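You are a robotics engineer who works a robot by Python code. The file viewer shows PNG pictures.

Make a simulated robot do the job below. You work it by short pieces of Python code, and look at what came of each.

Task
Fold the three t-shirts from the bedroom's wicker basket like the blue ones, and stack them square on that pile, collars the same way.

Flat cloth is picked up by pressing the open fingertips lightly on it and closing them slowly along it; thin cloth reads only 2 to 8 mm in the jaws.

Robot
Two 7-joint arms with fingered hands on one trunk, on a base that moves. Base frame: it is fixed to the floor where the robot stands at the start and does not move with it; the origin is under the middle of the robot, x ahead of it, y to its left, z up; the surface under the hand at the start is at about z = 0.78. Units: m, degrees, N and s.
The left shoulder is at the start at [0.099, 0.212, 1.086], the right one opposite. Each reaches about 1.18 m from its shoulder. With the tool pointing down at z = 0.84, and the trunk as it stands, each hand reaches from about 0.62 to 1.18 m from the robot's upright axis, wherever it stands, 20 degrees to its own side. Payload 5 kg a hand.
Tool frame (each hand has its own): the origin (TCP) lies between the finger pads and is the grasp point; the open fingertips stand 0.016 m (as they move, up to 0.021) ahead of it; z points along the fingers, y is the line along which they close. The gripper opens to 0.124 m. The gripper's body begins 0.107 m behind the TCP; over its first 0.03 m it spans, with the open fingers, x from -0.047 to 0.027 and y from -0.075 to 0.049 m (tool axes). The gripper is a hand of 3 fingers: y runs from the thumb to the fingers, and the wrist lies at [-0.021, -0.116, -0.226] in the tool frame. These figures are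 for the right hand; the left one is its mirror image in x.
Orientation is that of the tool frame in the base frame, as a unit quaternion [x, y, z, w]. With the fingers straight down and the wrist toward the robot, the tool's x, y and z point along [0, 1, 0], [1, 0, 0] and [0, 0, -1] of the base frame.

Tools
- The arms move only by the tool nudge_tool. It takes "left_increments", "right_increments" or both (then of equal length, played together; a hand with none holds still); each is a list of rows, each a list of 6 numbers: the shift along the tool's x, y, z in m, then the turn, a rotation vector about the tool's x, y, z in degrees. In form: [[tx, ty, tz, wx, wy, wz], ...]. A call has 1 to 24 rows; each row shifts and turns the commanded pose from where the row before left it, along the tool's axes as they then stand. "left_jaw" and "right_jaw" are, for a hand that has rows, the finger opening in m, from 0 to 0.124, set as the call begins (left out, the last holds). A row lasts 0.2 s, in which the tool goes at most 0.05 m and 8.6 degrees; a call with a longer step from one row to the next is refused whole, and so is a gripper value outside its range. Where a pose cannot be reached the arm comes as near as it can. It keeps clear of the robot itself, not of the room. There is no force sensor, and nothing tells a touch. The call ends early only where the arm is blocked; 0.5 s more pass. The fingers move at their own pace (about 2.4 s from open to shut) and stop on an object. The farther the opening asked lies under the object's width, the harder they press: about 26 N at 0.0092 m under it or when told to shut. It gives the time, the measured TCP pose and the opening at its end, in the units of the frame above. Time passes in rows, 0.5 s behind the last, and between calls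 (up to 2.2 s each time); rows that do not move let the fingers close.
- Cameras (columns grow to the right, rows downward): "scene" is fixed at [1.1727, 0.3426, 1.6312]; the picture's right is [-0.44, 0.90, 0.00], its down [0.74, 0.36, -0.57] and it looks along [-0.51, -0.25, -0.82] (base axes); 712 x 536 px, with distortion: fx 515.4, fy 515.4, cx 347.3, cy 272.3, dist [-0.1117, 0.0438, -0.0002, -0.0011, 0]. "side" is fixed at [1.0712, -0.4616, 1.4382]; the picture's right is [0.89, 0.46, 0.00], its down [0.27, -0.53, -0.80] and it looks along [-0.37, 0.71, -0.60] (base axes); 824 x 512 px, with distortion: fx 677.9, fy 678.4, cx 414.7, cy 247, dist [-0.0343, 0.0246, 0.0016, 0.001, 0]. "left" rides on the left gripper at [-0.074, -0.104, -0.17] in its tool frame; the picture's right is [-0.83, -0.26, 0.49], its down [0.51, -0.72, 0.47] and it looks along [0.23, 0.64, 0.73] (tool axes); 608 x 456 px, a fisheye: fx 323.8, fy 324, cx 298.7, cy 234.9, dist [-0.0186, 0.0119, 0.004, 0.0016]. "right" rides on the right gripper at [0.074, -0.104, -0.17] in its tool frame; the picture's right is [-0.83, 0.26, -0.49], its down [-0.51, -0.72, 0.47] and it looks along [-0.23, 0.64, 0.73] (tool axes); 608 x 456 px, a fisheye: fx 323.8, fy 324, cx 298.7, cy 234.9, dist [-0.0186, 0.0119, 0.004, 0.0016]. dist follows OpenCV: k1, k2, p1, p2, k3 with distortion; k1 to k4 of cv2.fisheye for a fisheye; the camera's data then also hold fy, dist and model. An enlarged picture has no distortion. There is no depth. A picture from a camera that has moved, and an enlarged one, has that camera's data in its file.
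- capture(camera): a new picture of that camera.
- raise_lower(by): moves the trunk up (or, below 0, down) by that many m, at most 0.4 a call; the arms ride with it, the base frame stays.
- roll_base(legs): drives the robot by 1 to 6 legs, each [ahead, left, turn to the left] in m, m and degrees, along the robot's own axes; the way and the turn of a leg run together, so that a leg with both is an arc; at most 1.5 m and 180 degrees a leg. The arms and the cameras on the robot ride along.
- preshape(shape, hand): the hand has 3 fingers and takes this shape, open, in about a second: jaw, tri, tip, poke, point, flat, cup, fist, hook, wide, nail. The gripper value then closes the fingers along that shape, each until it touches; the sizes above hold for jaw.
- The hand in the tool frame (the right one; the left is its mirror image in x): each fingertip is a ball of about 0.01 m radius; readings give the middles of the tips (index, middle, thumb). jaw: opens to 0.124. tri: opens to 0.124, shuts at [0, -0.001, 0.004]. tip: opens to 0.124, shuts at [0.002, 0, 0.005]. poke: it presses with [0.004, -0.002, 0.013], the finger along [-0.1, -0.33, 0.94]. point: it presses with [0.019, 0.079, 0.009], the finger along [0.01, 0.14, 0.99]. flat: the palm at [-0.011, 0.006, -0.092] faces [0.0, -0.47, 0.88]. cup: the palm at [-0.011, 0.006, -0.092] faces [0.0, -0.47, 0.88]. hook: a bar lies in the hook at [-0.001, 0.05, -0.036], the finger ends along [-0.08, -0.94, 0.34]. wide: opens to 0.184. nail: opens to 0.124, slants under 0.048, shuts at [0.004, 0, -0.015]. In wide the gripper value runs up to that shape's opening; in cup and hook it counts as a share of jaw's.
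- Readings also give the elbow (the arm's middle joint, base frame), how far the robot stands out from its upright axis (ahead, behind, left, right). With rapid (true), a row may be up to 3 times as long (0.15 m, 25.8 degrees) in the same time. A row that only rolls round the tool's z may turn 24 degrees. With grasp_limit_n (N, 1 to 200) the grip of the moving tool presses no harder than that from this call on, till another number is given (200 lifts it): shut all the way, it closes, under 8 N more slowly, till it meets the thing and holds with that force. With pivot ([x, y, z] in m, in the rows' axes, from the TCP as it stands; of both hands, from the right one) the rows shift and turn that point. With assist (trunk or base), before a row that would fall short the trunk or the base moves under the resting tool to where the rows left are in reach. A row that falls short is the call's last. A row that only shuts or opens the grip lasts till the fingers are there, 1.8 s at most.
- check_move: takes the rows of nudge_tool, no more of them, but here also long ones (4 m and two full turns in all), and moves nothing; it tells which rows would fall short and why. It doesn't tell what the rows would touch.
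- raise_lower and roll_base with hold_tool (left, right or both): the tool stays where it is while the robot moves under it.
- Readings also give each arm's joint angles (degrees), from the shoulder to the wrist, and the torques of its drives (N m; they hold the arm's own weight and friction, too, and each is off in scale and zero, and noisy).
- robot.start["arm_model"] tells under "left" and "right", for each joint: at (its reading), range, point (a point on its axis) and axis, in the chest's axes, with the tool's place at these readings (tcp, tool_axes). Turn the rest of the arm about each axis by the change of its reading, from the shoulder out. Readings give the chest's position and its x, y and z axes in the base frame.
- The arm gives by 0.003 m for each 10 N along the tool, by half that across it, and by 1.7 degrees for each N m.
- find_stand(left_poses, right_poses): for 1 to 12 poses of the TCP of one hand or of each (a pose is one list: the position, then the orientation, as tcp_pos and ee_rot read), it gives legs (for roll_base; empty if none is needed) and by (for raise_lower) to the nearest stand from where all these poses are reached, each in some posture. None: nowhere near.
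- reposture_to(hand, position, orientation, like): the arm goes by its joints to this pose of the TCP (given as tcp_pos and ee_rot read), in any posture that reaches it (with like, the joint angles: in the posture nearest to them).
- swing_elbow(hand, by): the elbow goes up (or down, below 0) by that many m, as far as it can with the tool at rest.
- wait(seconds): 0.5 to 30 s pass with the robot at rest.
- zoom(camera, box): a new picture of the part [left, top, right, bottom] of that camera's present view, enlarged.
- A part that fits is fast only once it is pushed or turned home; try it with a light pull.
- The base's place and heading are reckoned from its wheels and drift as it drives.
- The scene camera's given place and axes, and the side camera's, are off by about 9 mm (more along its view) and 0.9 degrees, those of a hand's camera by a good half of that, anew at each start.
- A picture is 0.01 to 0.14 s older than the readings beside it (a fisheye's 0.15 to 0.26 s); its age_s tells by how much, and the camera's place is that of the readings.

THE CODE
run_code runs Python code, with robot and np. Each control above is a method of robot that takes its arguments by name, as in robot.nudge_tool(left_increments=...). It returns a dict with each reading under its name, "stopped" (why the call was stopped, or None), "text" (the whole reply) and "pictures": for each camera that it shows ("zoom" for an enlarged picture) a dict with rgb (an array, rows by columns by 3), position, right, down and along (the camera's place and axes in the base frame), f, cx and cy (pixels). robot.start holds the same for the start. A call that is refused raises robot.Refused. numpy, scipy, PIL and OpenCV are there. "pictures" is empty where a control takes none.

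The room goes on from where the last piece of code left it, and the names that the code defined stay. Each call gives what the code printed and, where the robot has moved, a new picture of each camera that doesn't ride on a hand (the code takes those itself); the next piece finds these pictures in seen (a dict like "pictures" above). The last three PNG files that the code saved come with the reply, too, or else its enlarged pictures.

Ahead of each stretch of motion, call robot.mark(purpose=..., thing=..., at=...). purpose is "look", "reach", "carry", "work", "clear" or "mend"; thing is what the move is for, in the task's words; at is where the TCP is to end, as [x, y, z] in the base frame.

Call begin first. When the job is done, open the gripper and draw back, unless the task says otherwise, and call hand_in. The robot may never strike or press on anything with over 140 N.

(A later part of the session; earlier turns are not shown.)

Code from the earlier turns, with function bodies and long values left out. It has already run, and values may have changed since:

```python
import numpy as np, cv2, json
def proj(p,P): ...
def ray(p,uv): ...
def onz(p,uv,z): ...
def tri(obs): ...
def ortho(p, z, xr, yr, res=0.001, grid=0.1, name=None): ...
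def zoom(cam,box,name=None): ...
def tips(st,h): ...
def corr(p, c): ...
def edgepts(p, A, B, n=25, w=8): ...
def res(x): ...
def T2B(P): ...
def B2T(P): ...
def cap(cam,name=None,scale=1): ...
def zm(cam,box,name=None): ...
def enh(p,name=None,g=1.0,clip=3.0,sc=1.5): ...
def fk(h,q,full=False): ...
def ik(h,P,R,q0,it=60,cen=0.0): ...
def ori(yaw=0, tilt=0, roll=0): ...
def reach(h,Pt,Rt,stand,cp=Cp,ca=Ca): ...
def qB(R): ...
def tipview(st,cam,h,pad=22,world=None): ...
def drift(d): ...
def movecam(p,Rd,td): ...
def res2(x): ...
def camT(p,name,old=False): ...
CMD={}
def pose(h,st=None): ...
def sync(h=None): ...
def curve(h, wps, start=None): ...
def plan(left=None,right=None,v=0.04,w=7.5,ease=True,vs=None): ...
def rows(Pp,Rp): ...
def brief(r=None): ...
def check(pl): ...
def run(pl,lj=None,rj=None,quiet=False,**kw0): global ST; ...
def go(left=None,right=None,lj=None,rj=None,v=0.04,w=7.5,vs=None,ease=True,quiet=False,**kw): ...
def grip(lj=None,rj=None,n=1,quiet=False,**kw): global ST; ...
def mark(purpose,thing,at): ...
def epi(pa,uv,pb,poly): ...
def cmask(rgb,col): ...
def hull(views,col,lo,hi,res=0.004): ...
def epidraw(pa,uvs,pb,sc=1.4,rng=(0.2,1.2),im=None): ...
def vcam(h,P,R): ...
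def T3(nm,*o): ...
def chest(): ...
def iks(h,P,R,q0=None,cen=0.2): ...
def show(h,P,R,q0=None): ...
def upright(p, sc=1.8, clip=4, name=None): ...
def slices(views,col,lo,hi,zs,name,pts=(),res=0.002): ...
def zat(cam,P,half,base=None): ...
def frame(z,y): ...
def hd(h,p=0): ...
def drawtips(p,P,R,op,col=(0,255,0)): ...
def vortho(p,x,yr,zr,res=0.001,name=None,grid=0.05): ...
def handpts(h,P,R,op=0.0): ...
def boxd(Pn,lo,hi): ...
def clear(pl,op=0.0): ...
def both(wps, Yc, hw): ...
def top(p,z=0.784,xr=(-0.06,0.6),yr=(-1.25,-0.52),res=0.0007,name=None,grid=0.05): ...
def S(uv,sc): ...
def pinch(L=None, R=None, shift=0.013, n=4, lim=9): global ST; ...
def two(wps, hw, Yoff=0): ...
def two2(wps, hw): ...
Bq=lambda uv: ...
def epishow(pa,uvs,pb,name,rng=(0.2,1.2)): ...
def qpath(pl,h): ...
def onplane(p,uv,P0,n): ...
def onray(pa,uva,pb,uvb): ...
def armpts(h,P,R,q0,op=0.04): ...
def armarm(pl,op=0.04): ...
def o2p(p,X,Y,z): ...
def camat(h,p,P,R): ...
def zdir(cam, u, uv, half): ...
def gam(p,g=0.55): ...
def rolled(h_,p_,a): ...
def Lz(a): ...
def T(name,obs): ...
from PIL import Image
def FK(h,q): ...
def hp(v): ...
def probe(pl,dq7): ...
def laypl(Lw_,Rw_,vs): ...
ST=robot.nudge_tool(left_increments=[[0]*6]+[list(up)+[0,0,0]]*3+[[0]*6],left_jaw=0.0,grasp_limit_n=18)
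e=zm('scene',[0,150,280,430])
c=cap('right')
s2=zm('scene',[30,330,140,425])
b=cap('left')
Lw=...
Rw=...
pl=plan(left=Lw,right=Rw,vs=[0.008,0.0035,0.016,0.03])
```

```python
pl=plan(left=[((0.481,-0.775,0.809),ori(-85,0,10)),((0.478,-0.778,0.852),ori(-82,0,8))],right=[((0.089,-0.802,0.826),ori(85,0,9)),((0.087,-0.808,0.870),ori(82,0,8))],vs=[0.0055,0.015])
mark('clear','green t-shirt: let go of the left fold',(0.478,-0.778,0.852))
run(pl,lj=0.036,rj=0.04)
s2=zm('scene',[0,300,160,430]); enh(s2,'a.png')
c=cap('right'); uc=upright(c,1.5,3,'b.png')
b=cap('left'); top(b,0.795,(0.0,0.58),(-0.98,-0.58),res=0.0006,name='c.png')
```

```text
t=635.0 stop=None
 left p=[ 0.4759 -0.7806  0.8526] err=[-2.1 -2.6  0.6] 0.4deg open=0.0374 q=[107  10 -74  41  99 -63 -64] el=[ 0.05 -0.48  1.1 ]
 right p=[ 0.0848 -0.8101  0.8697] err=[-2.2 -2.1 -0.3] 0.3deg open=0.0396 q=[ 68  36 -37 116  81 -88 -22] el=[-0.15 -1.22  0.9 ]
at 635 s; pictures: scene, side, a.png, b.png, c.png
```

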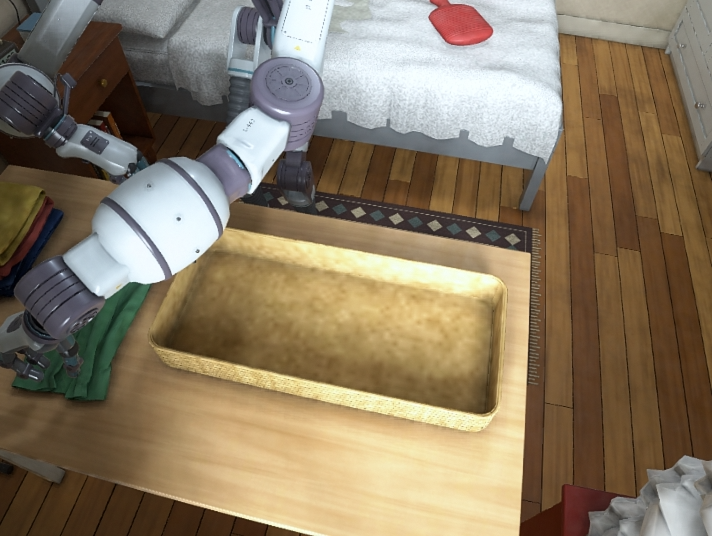

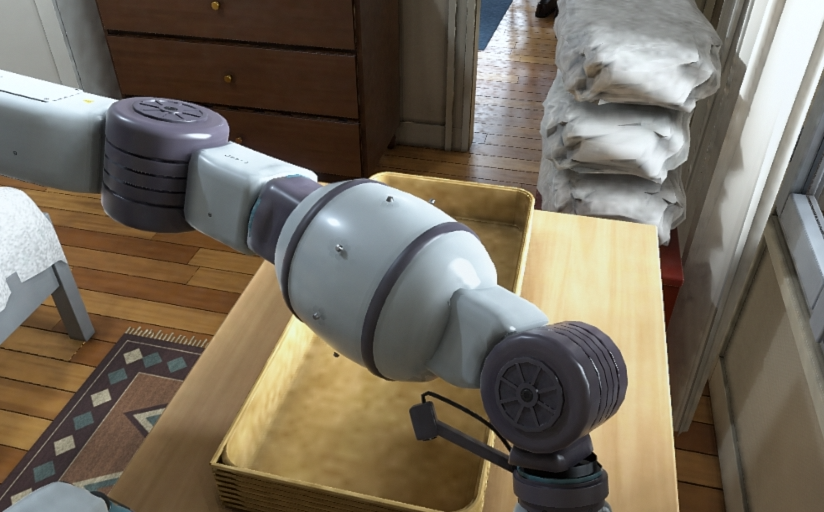

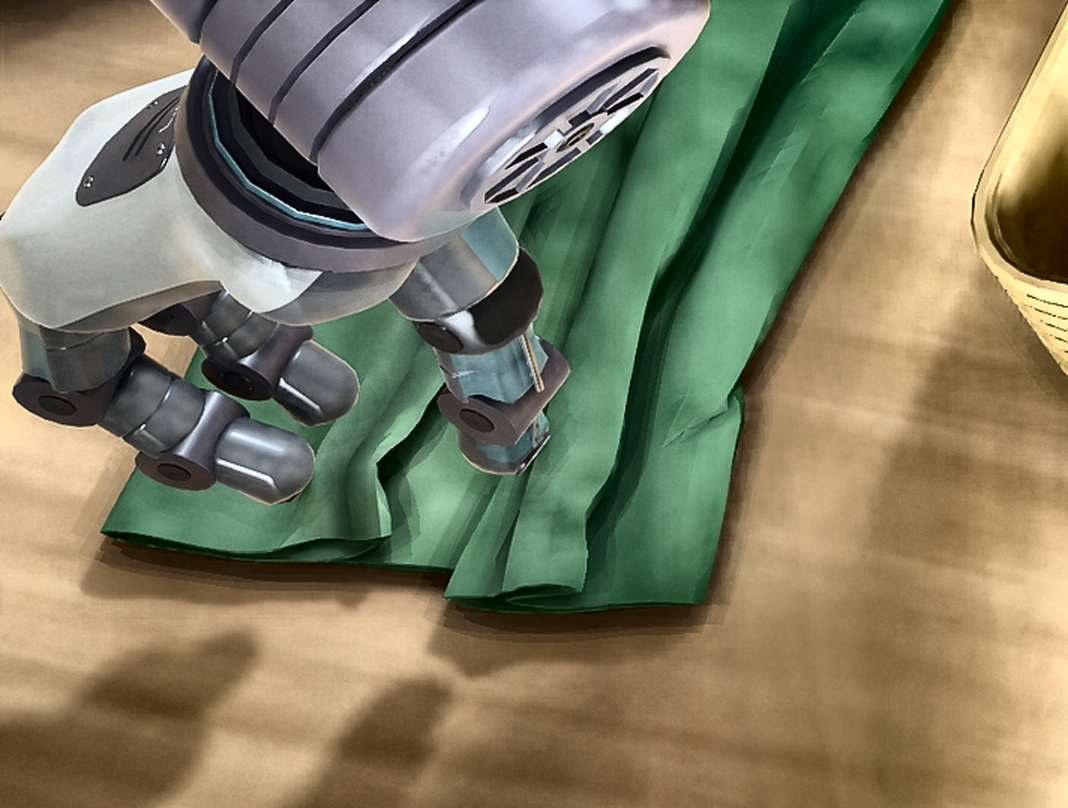

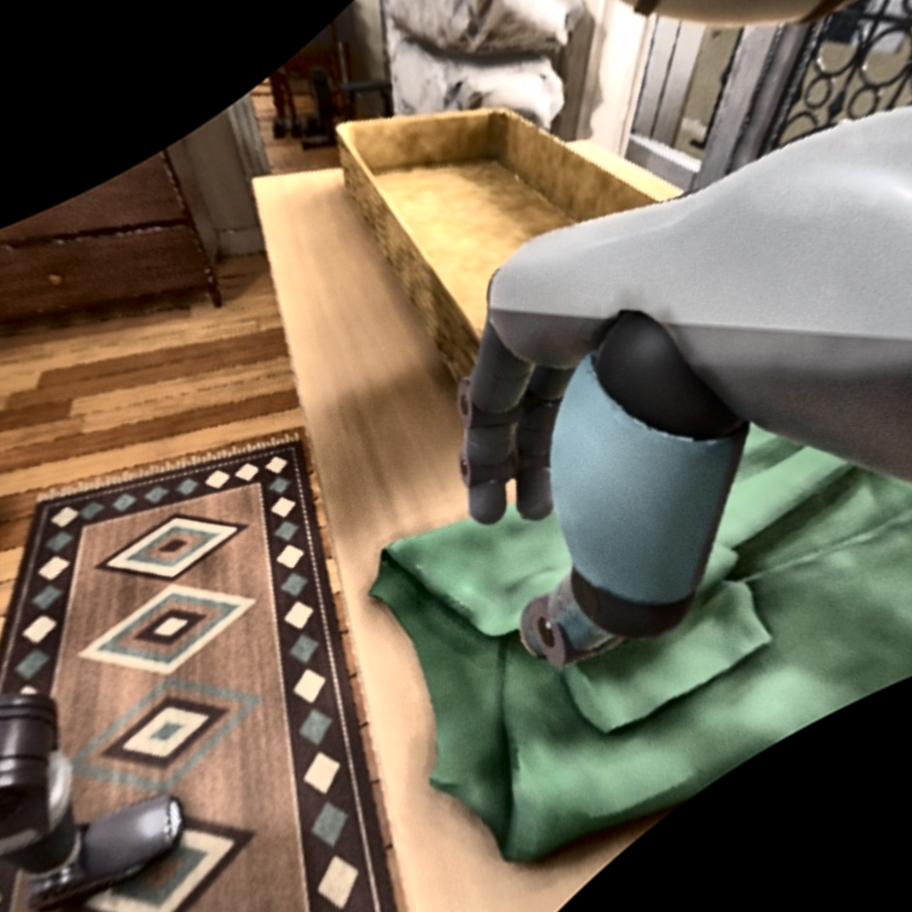

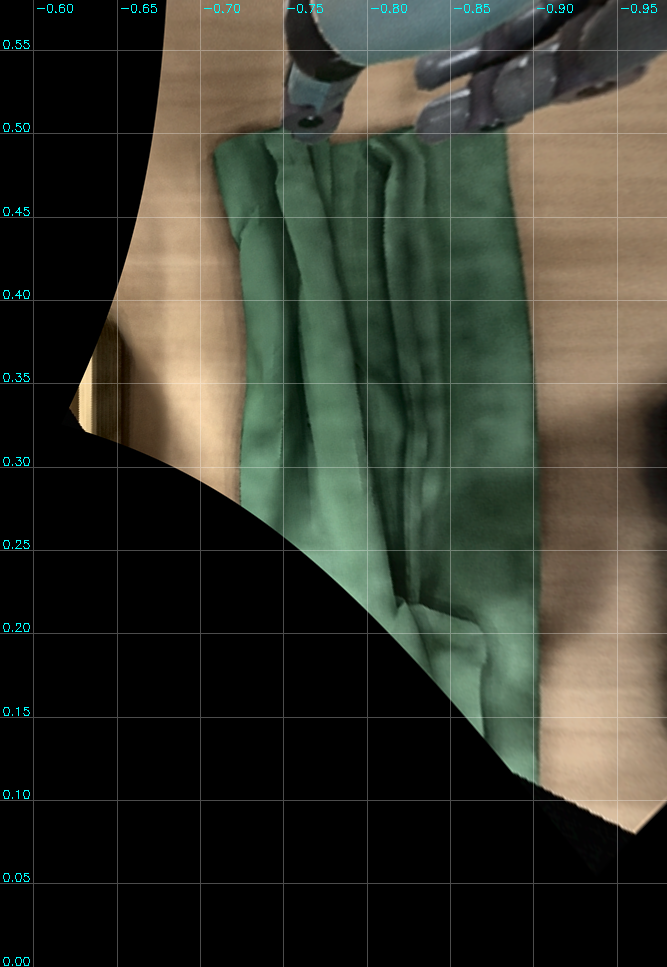

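```python
Lw=[((0.40,-0.765,0.905),ori(-70,2,3)),((0.22,-0.745,0.925),ori(-46,4,-3)),((0.085,-0.738,0.885),ori(-30,6,-6)),((0.055,-0.742,0.845),ori(-28,6,-6))]
Rw=[((0.078,-0.835,0.885),ori(68,2,8)),((0.062,-0.875,0.89),ori(46,4,7)),((0.054,-0.886,0.872),ori(30,6,6)),((0.052,-0.887,0.845),ori(28,6,6))]
pl=plan(left=Lw,right=Rw,vs=[0.035,0.04,0.035,0.022]); clear(pl,0.05); armarm(pl,0.05); r=check(pl)
if 'every row' in r['text']:
    mark('reach','green t-shirt: both shoulders',(0.048,-0.745,0.796))
    run(pl,lj=0.048,rj=0.048)
    e=zm('scene',[0,150,280,430]); top(e,0.795,(-0.04,0.56),(-1.0,-0.58),res=0.0006,name='a.png')
    b=cap('left'); c=cap('right'); ims=[]
    for p in (b,c):
        top(p,0.79,(-0.03,0.17),(-0.94,-0.69),res=0.0004,name='t.png',grid=0.02); ims.append(np.array(Image.open('t.png').convert('RGB')))
    Image.fromarray(np.hstack(ims)).save('t.png')
    enh(e,'b.png')
```

```text
left clear: basket 0.073@11 table 0.047 pile 0.172 arm 0.154 ikerr 0.000 end q [ 94  49 -84 136  32 -67  67]
right clear: basket 0.094@0 table 0.047 pile 0.091 arm 0.114 ikerr 0.000 end q [ 43  47 -23 138  42 -75  27]
hand-hand 0.063@16
arm-arm [0.163 0.177 0.194 0.18  0.166 0.153 0.142 0.136 0.12  0.1   0.085 0.075
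 0.068 0.068 0.065 0.064 0.063]
check: every row is in reach
left fingertips at the last pose, as now bent (base frame): [[0.671, -0.309, 0.844], [0.678, -0.286, 0.84], [0.619, -0.287, 0.838]]
right fingertips at the last pose, as now bent (base frame): [[0.694, -0.41, 0.845], [0.71, -0.428, 0.842], [0.655, -0.456, 0.84]]
t=639.0 stop=None
 left p=[ 0.0523 -0.7429  0.8438] err=[-2.7 -0.9 -1.2] 0.2deg open=0.0480 q=[ 90  49 -81 136  31 -68  66] el=[-0.12 -0.2   1.03]
 right p=[ 0.0489 -0.888   0.8456] err=[-3.1 -1.   0.6] 0.4deg open=0.0480 q=[ 42  46 -23 138  42 -76  26] el=[-0.32 -1.3   0.87]
at 639 s; pictures: scene, side, a.png, t.png, b.png
```

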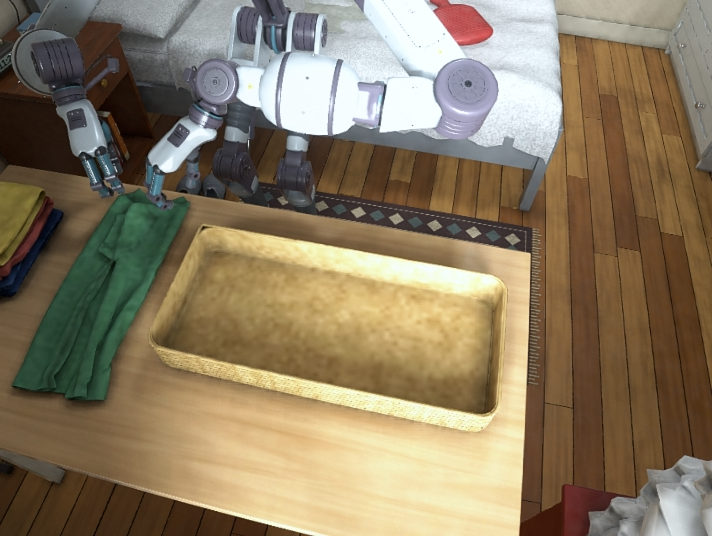

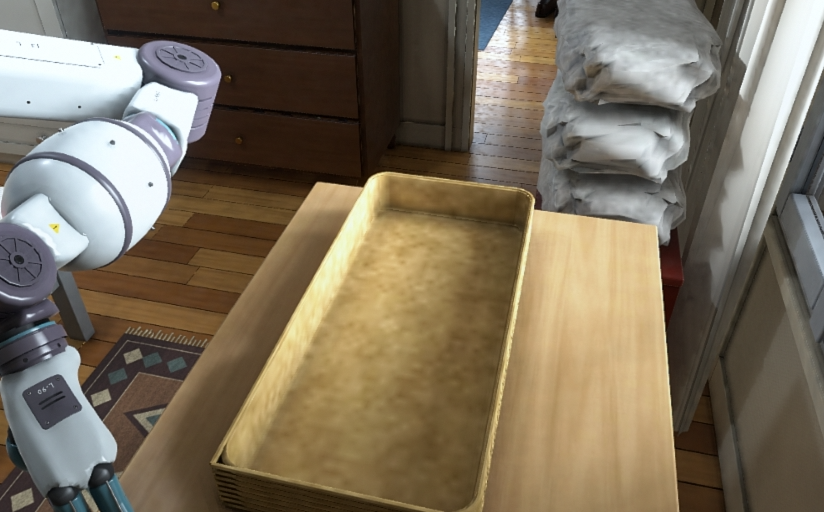

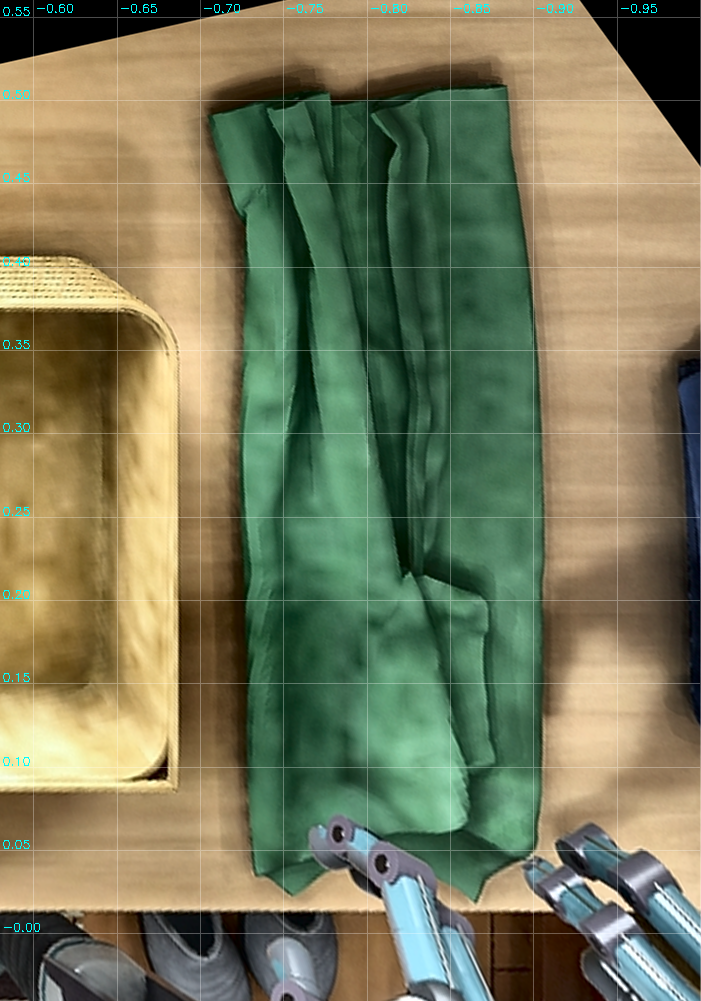

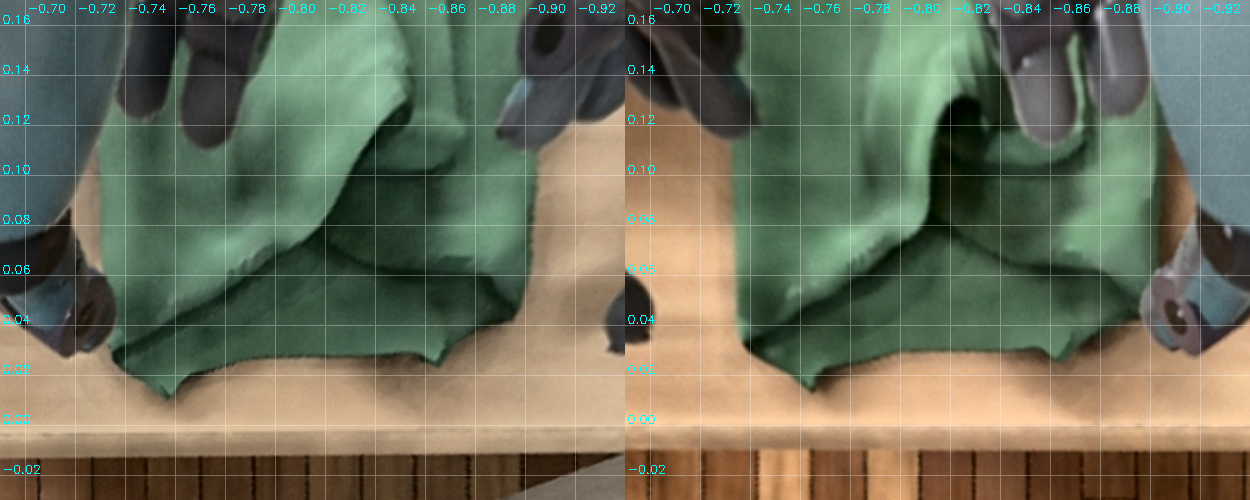

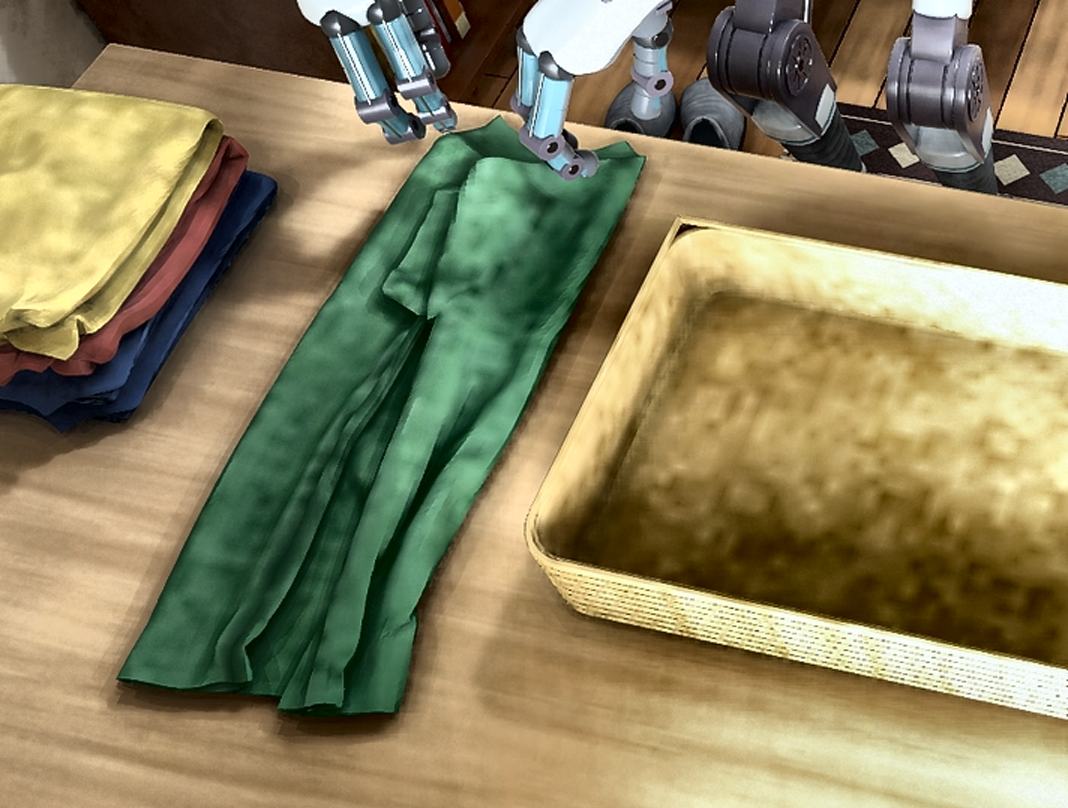

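```python
pl=plan(left=[((0.048,-0.747,0.7975),ori(-28,6,-6))],right=[((0.057,-0.883,0.7965),ori(28,6,6))],v=0.013); clear(pl,0.048)
run(pl)
b=cap('left'); c=cap('right')
upright(b,1.3,3,'a.png'); upright(c,1.3,3,'b.png')
print(B2T(np.array(ST['left_tcp_pos'])) if False else '', (pose('left')[0]+pose('left')[1].apply(np.array(ST['left_fingertips']))).round(3),(pose('right')[0]+pose('right')[1].apply(np.array(ST['right_fingertips']))).round(3))
```

```text
left clear: basket 0.079@6 table -0.000 pile 0.204 arm 0.163 ikerr 0.000 end q [ 86  48 -83 134  25 -65  66]
right clear: basket 0.192@6 table -0.001 pile 0.069 arm 0.152 ikerr 0.000 end q [ 39  45 -25 134  38 -70  24]
hand-hand 0.055@6
t=640.5 stop=None
 left p=[ 0.0449 -0.7473  0.7993] err=[-3.1 -0.3  1.8] 0.1deg open=0.0485 q=[ 86  48 -84 134  25 -66  66] el=[-0.13 -0.21  1.01]
 right p=[ 0.0542 -0.8857  0.7974] err=[-2.8 -2.7  0.9] 0.4deg open=0.0481 q=[ 39  45 -25 135  38 -71  24] el=[-0.34 -1.29  0.86]
 [[ 0.07  -0.771  0.799]
 [ 0.082 -0.75   0.796]
 [ 0.014 -0.732  0.792]] [[ 0.079 -0.862  0.797]
 [ 0.091 -0.885  0.794]
 [ 0.023 -0.901  0.791]]
at 640 s; pictures: scene, side, a.png, b.png
```

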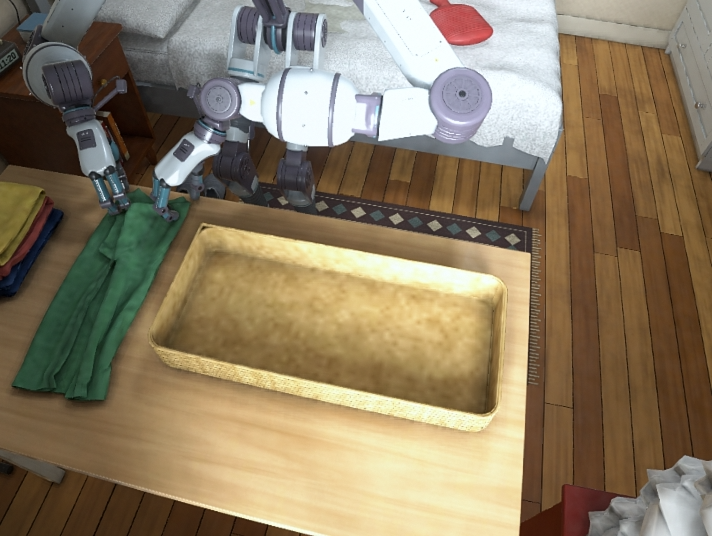

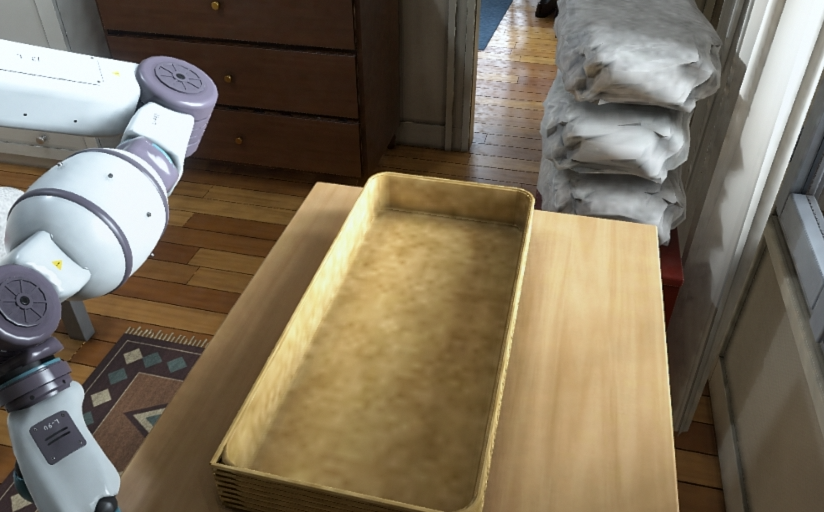

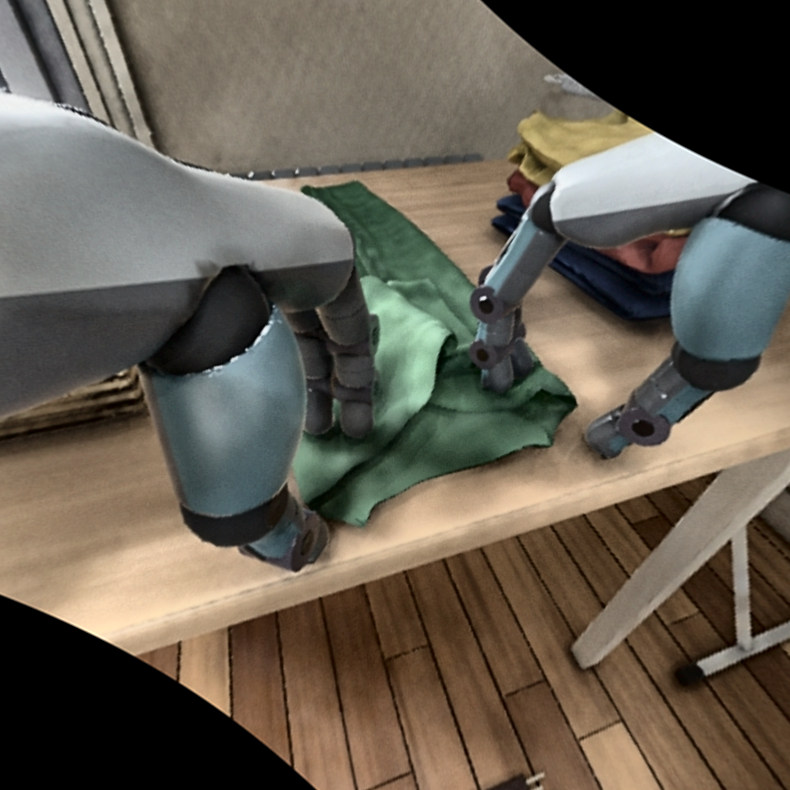

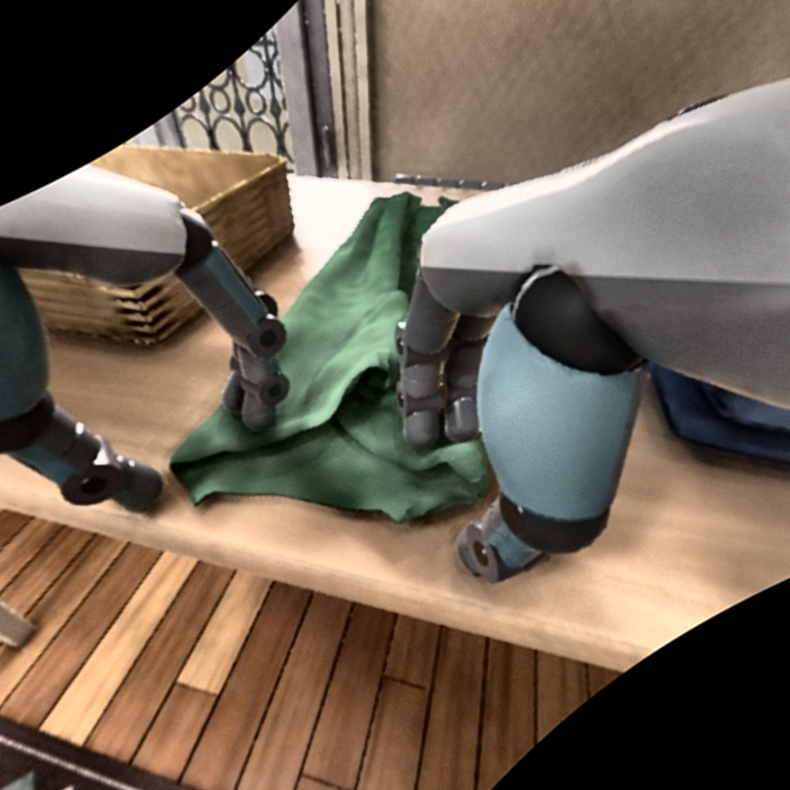

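```python
pinch(L=0.011,R=0.011,n=5,lim=13)
b=cap('left'); c=cap('right')
upright(b,1.5,3,'a.png'); upright(c,1.5,3,'b.png')
print(ST['left_fingertips'],ST['right_fingertips'],CMD['left'][0],CMD['right'][0])
s2=zm('scene',[90,160,210,250]); enh(s2,'c.png')
```

```text
t=642.3 stop=None
 left p=[ 0.0576 -0.753   0.798 ] err=[-0.2 -1.   0.5] 0.4deg open=0.0098 q=[ 86  47 -83 133  26 -65  66] el=[-0.12 -0.21  1.01]
 right p=[ 0.0655 -0.8808  0.7997] err=[-1.3 -2.8  3.2] 0.3deg open=0.0075 q=[ 40  44 -25 134  38 -71  24] el=[-0.33 -1.28  0.86]
[[-0.0084, 0.014, 0.0055], [0.0148, 0.0123, 0.0051], [-0.0007, -0.0191, 0.004]] [[0.0095, 0.0126, 0.0048], [-0.0162, 0.0084, 0.0057], [0.0001, -0.0163, 0.0035]] [ 0.05776857 -0.75205718  0.7975    ] [ 0.06676857 -0.87794282  0.7965    ]
at 644 s; pictures: scene, side, a.png, b.png, c.png
```

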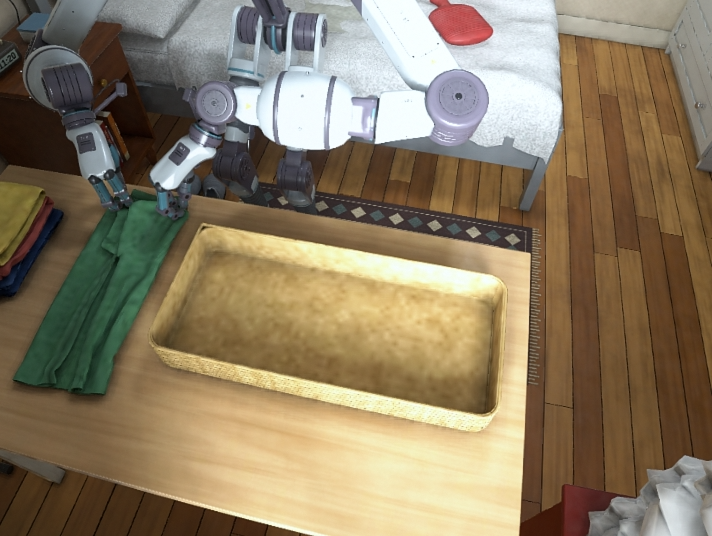

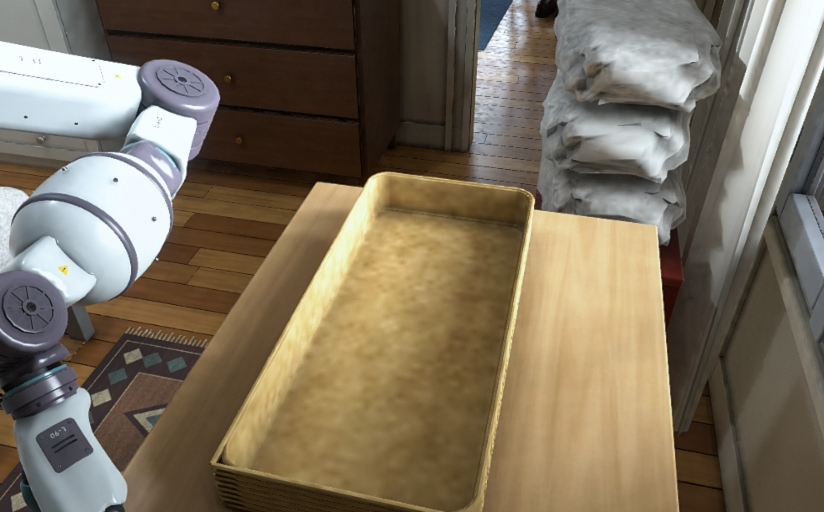

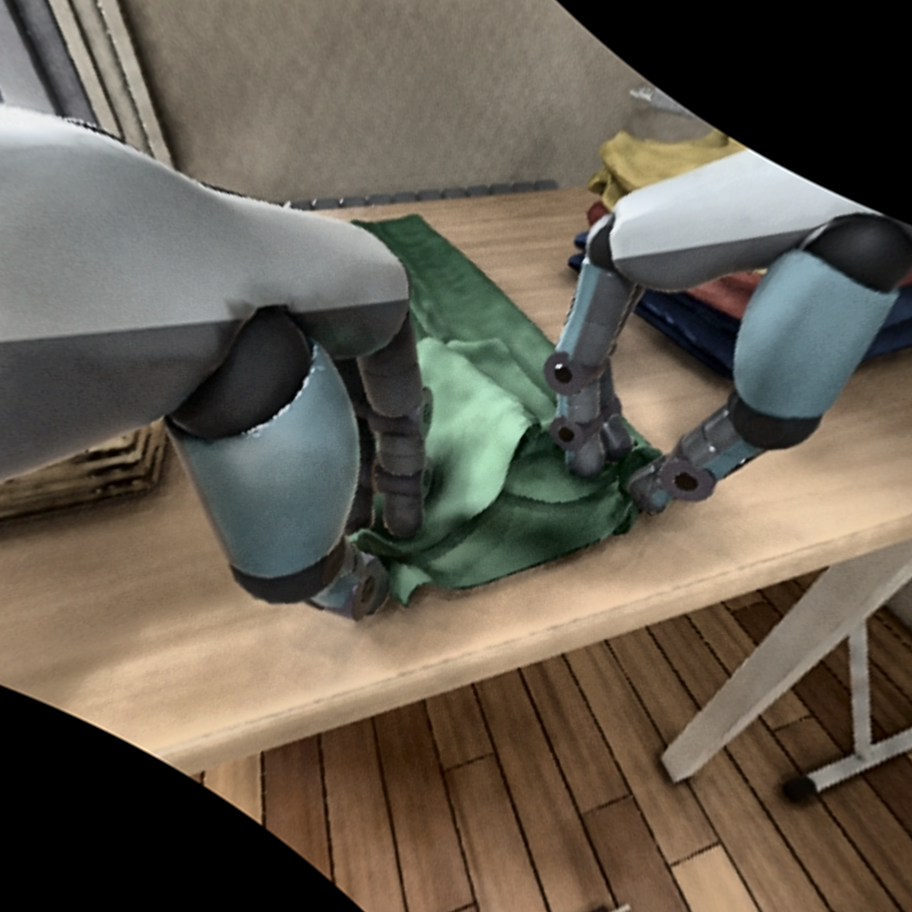

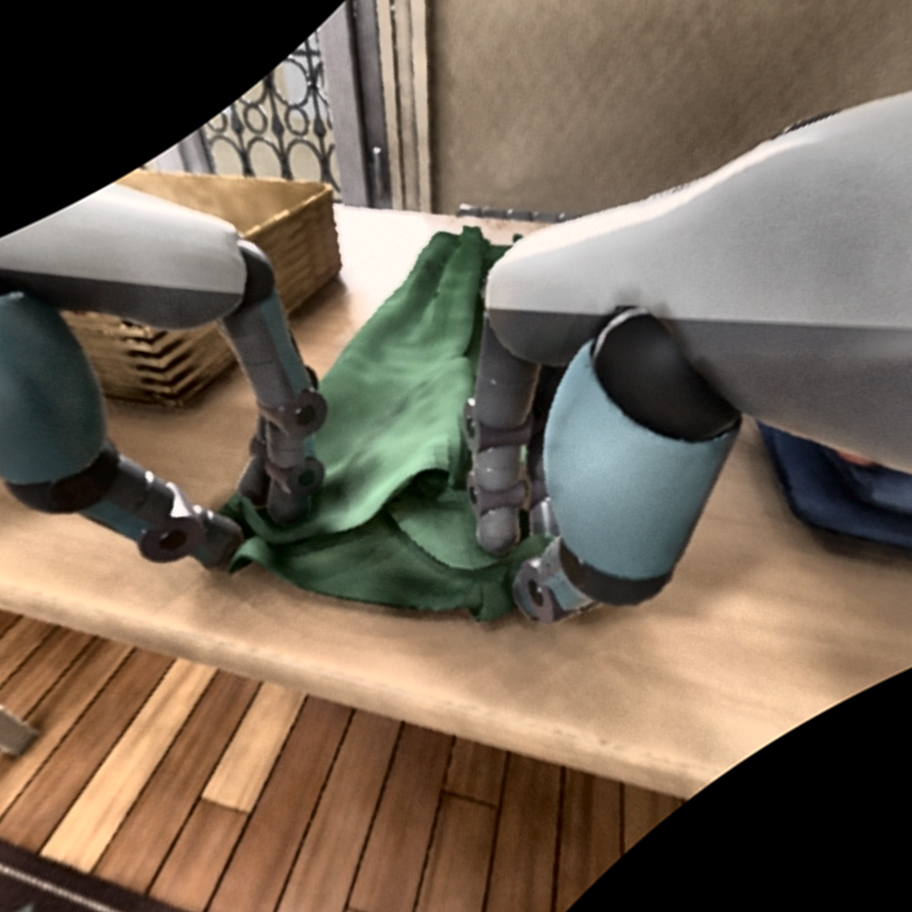

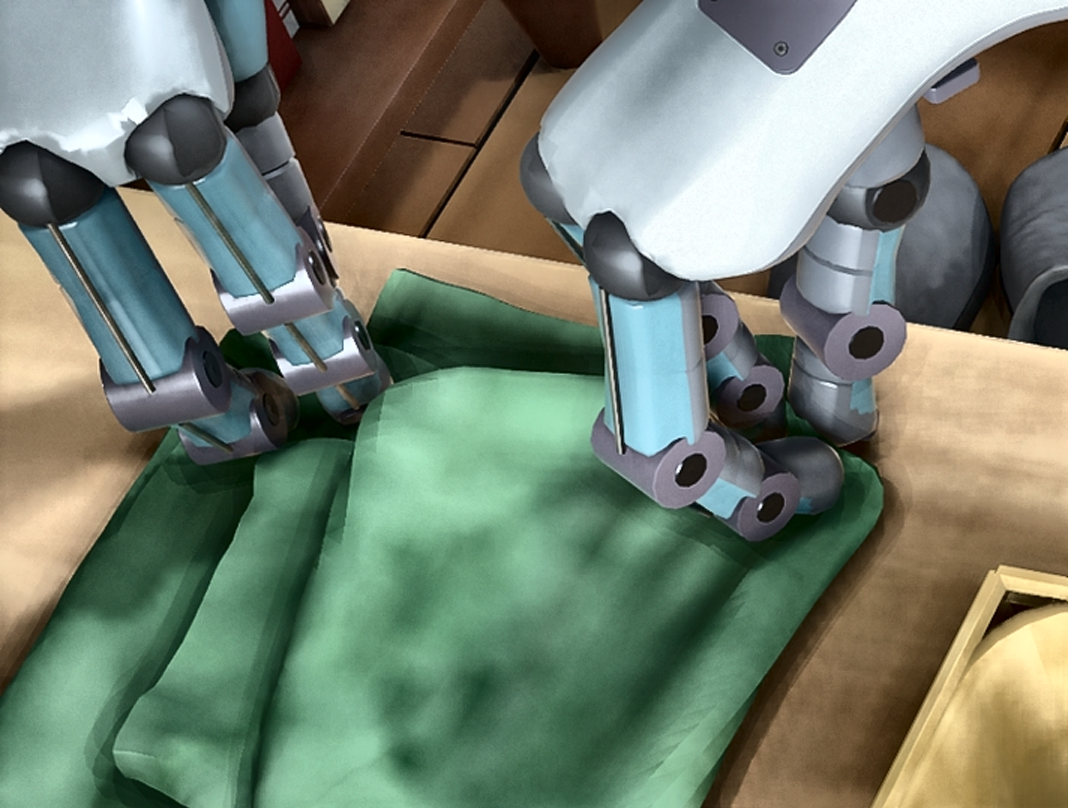

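```python
kw={}
for h_ in ('left','right'):
    P,R=CMD[h_]; up=R.inv().apply([0,0,0.001]); kw[h_+'_increments']=[list(up)+[0,0,0]]*3+[[0]*6]; kw[h_+'_jaw']=0.0; CMD[h_]=(P+[0,0,0.003],R)
mark('work','green t-shirt: fold it in half',(0.472,-0.74,0.818))
ST=robot.nudge_tool(grasp_limit_n=17,**kw); brief()
wp=[(0.092,-0.815,0.868,22,2,8),(0.155,-0.813,0.922,15,-4,11),(0.255,-0.810,0.947,9,-10,14)]
pl=plan(**two(wp,0.0645),vs=[0.02,0.026,0.028]); clear(pl); armarm(pl,0)
run(pl)
b=cap('left'); c=cap('right')
upright(b,1.3,3,'a.png'); 
e=zm('scene',[0,150,280,430]); enh(e,'b.png'); top(e,0.795,(0.1,0.56),(-1.0,-0.58),res=0.0006,name='c.png')
```

```text
t=645.0 stop=None
 left p=[ 0.0542 -0.7516  0.8004] err=[-3.5  0.4 -0.1] 0.1deg open=0.0000 q=[ 87  47 -84 133  26 -65  66] el=[-0.12 -0.21  1.02]
 right p=[ 0.0649 -0.8809  0.8015] err=[-1.8 -2.9  2. ] 0.4deg open=0.0000 q=[ 40  44 -25 134  38 -71  24] el=[-0.33 -1.28  0.86]
left clear: basket 0.077@4 table 0.004 pile 0.207 arm 0.159 ikerr 0.000 end q [104  37 -72 104  64 -75  59]
right clear: basket 0.196@0 table 0.003 pile 0.070 arm 0.102 ikerr 0.000 end q [ 75  29 -27 106  50 -98  34]
hand-hand 0.049@13
arm-arm [0.06  0.061 0.063 0.065 0.067 0.067 0.062 0.057 0.052 0.05  0.05  0.049
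 0.049 0.049]
t=648.3 stop=None
 left p=[ 0.2534 -0.7467  0.9471] err=[-1.6 -1.2  0.1] 0.2deg open=0.0000 q=[103  37 -71 104  64 -75  59] el=[-0.03 -0.28  1.09]
 right p=[ 0.2512 -0.8762  0.949 ] err=[-3.8 -1.7  2. ] 0.2deg open=0.0000 q=[ 75  29 -27 106  50 -98  34] el=[-0.1  -1.18  0.92]
at 649 s; pictures: scene, side, a.png, b.png, c.png
```

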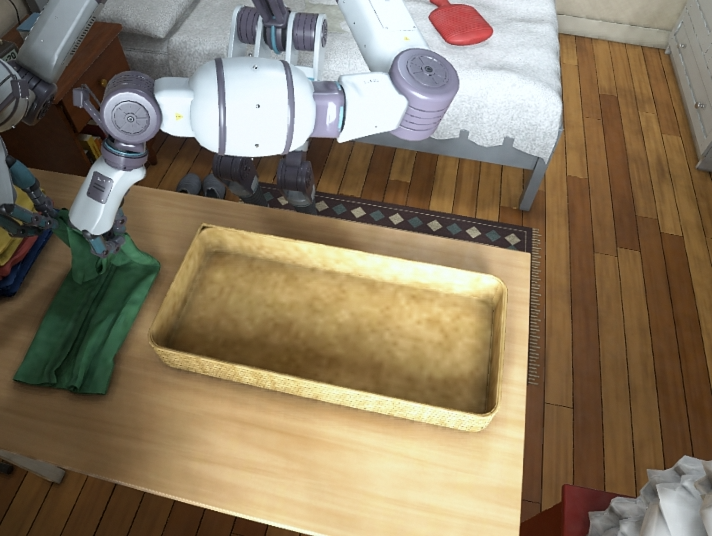

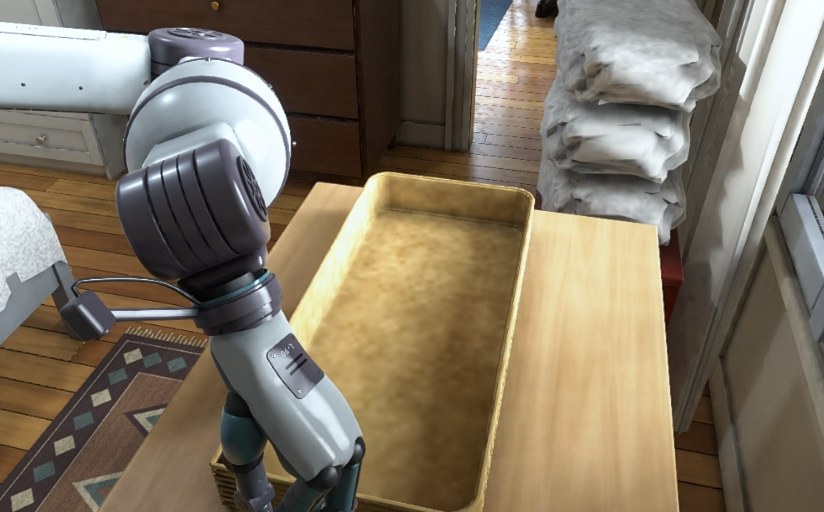

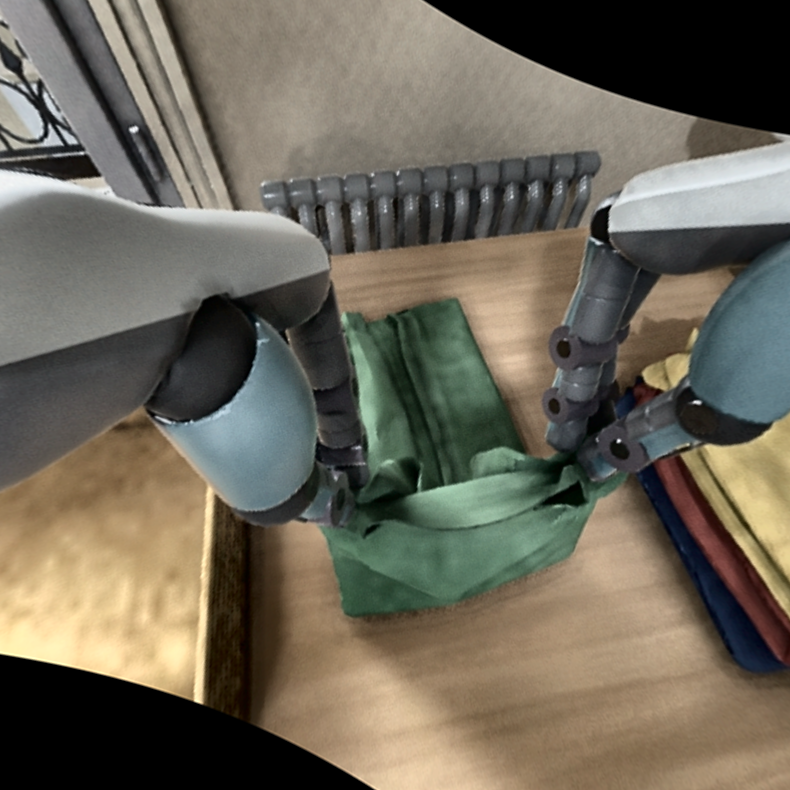

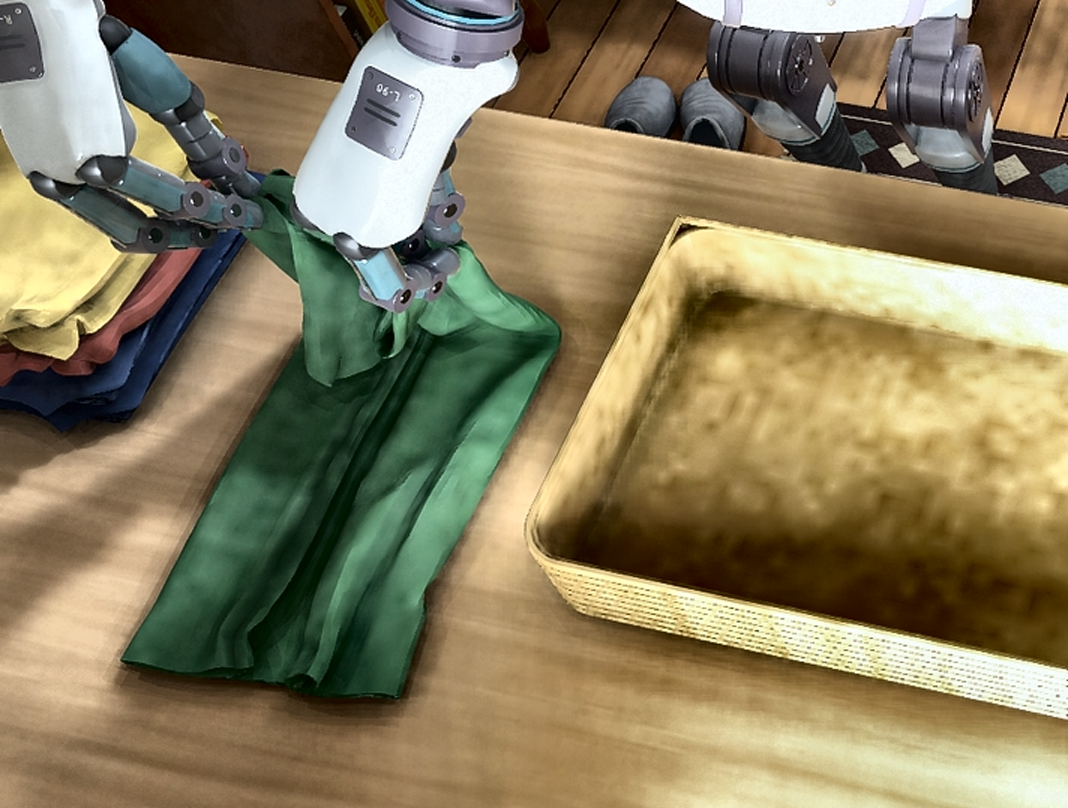

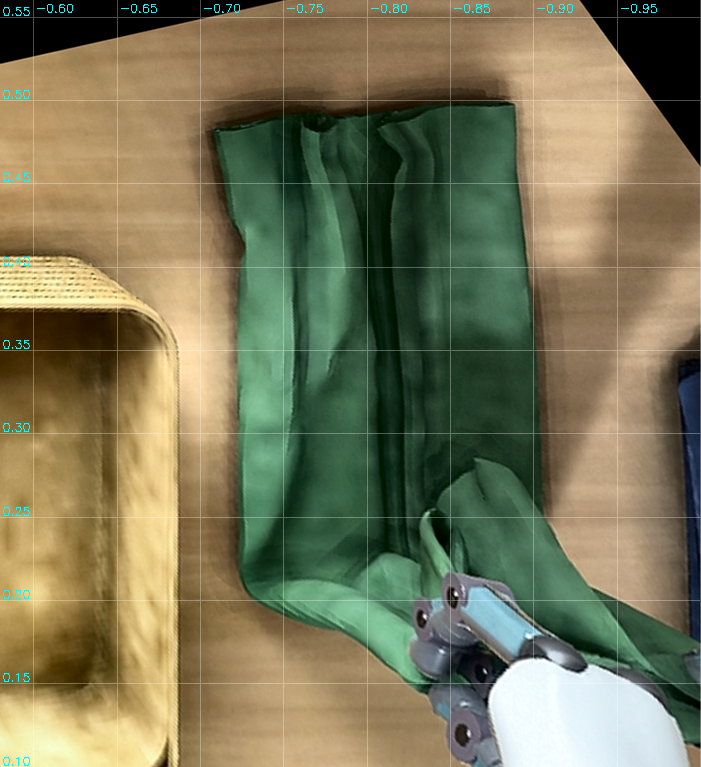

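```python
wp=[(0.365,-0.807,0.918,5,-16,17,1.5),(0.430,-0.804,0.868,4,-20,19,3),(0.468,-0.802,0.819,3,-22,20,3.5)]
pl=plan(**two2(wp,0.0648),vs=[0.026,0.024,0.016]); clear(pl); armarm(pl,0); r=check(pl)
if 'every row' in r['text']:
    run(pl)
    e=zm('scene',[0,220,200,430]); enh(e,'b.png')
    b=cap('left'); c=cap('right'); ims=[]
    for p in (e,b,c):
        top(p,0.805,(0.2,0.55),(-0.95,-0.65),res=0.0006,name='t.png'); ims.append(np.array(Image.open('t.png').convert('RGB')))
    Image.fromarray(np.hstack(ims)).save('t.png')
    upright(b,1.5,3,'a.png')
```

```text
left clear: basket 0.068@8 table 0.015 pile 0.228 arm 0.125 ikerr 0.000 end q [102  14 -69  45  77 -66  29]
right clear: basket 0.197@8 table 0.015 pile 0.096 arm 0.101 ikerr 0.000 end q [ 95  11 -32  37  52 -80   5]
hand-hand 0.049@0
arm-arm [0.049 0.05  0.052 0.054 0.056 0.059 0.062 0.065 0.069 0.072 0.074 0.075
 0.077 0.078 0.078]
check: every row is in reach
left fingertips at the last pose, as now bent (base frame): [[1.048, -0.201, 0.814], [1.045, -0.181, 0.808], [1.031, -0.195, 0.818]]
right fingertips at the last pose, as now bent (base frame): [[1.082, -0.308, 0.815], [1.089, -0.329, 0.808], [1.072, -0.323, 0.82]]
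t=652.1 stop=None
 left p=[ 0.4613 -0.7397  0.818 ] err=[-2.7 -2.4 -1. ] 0.3deg open=0.0000 q=[102  14 -69  46  77 -66  29] el=[ 0.04 -0.45  1.07]
 right p=[ 0.4697 -0.8698  0.8205] err=[-2.3 -3.1  1.5] 0.2deg open=0.0000 q=[ 94  11 -31  39  51 -81   6] el=[ 0.02 -1.03  1.02]
at 652 s; pictures: scene, side, b.png, t.png, a.png
```

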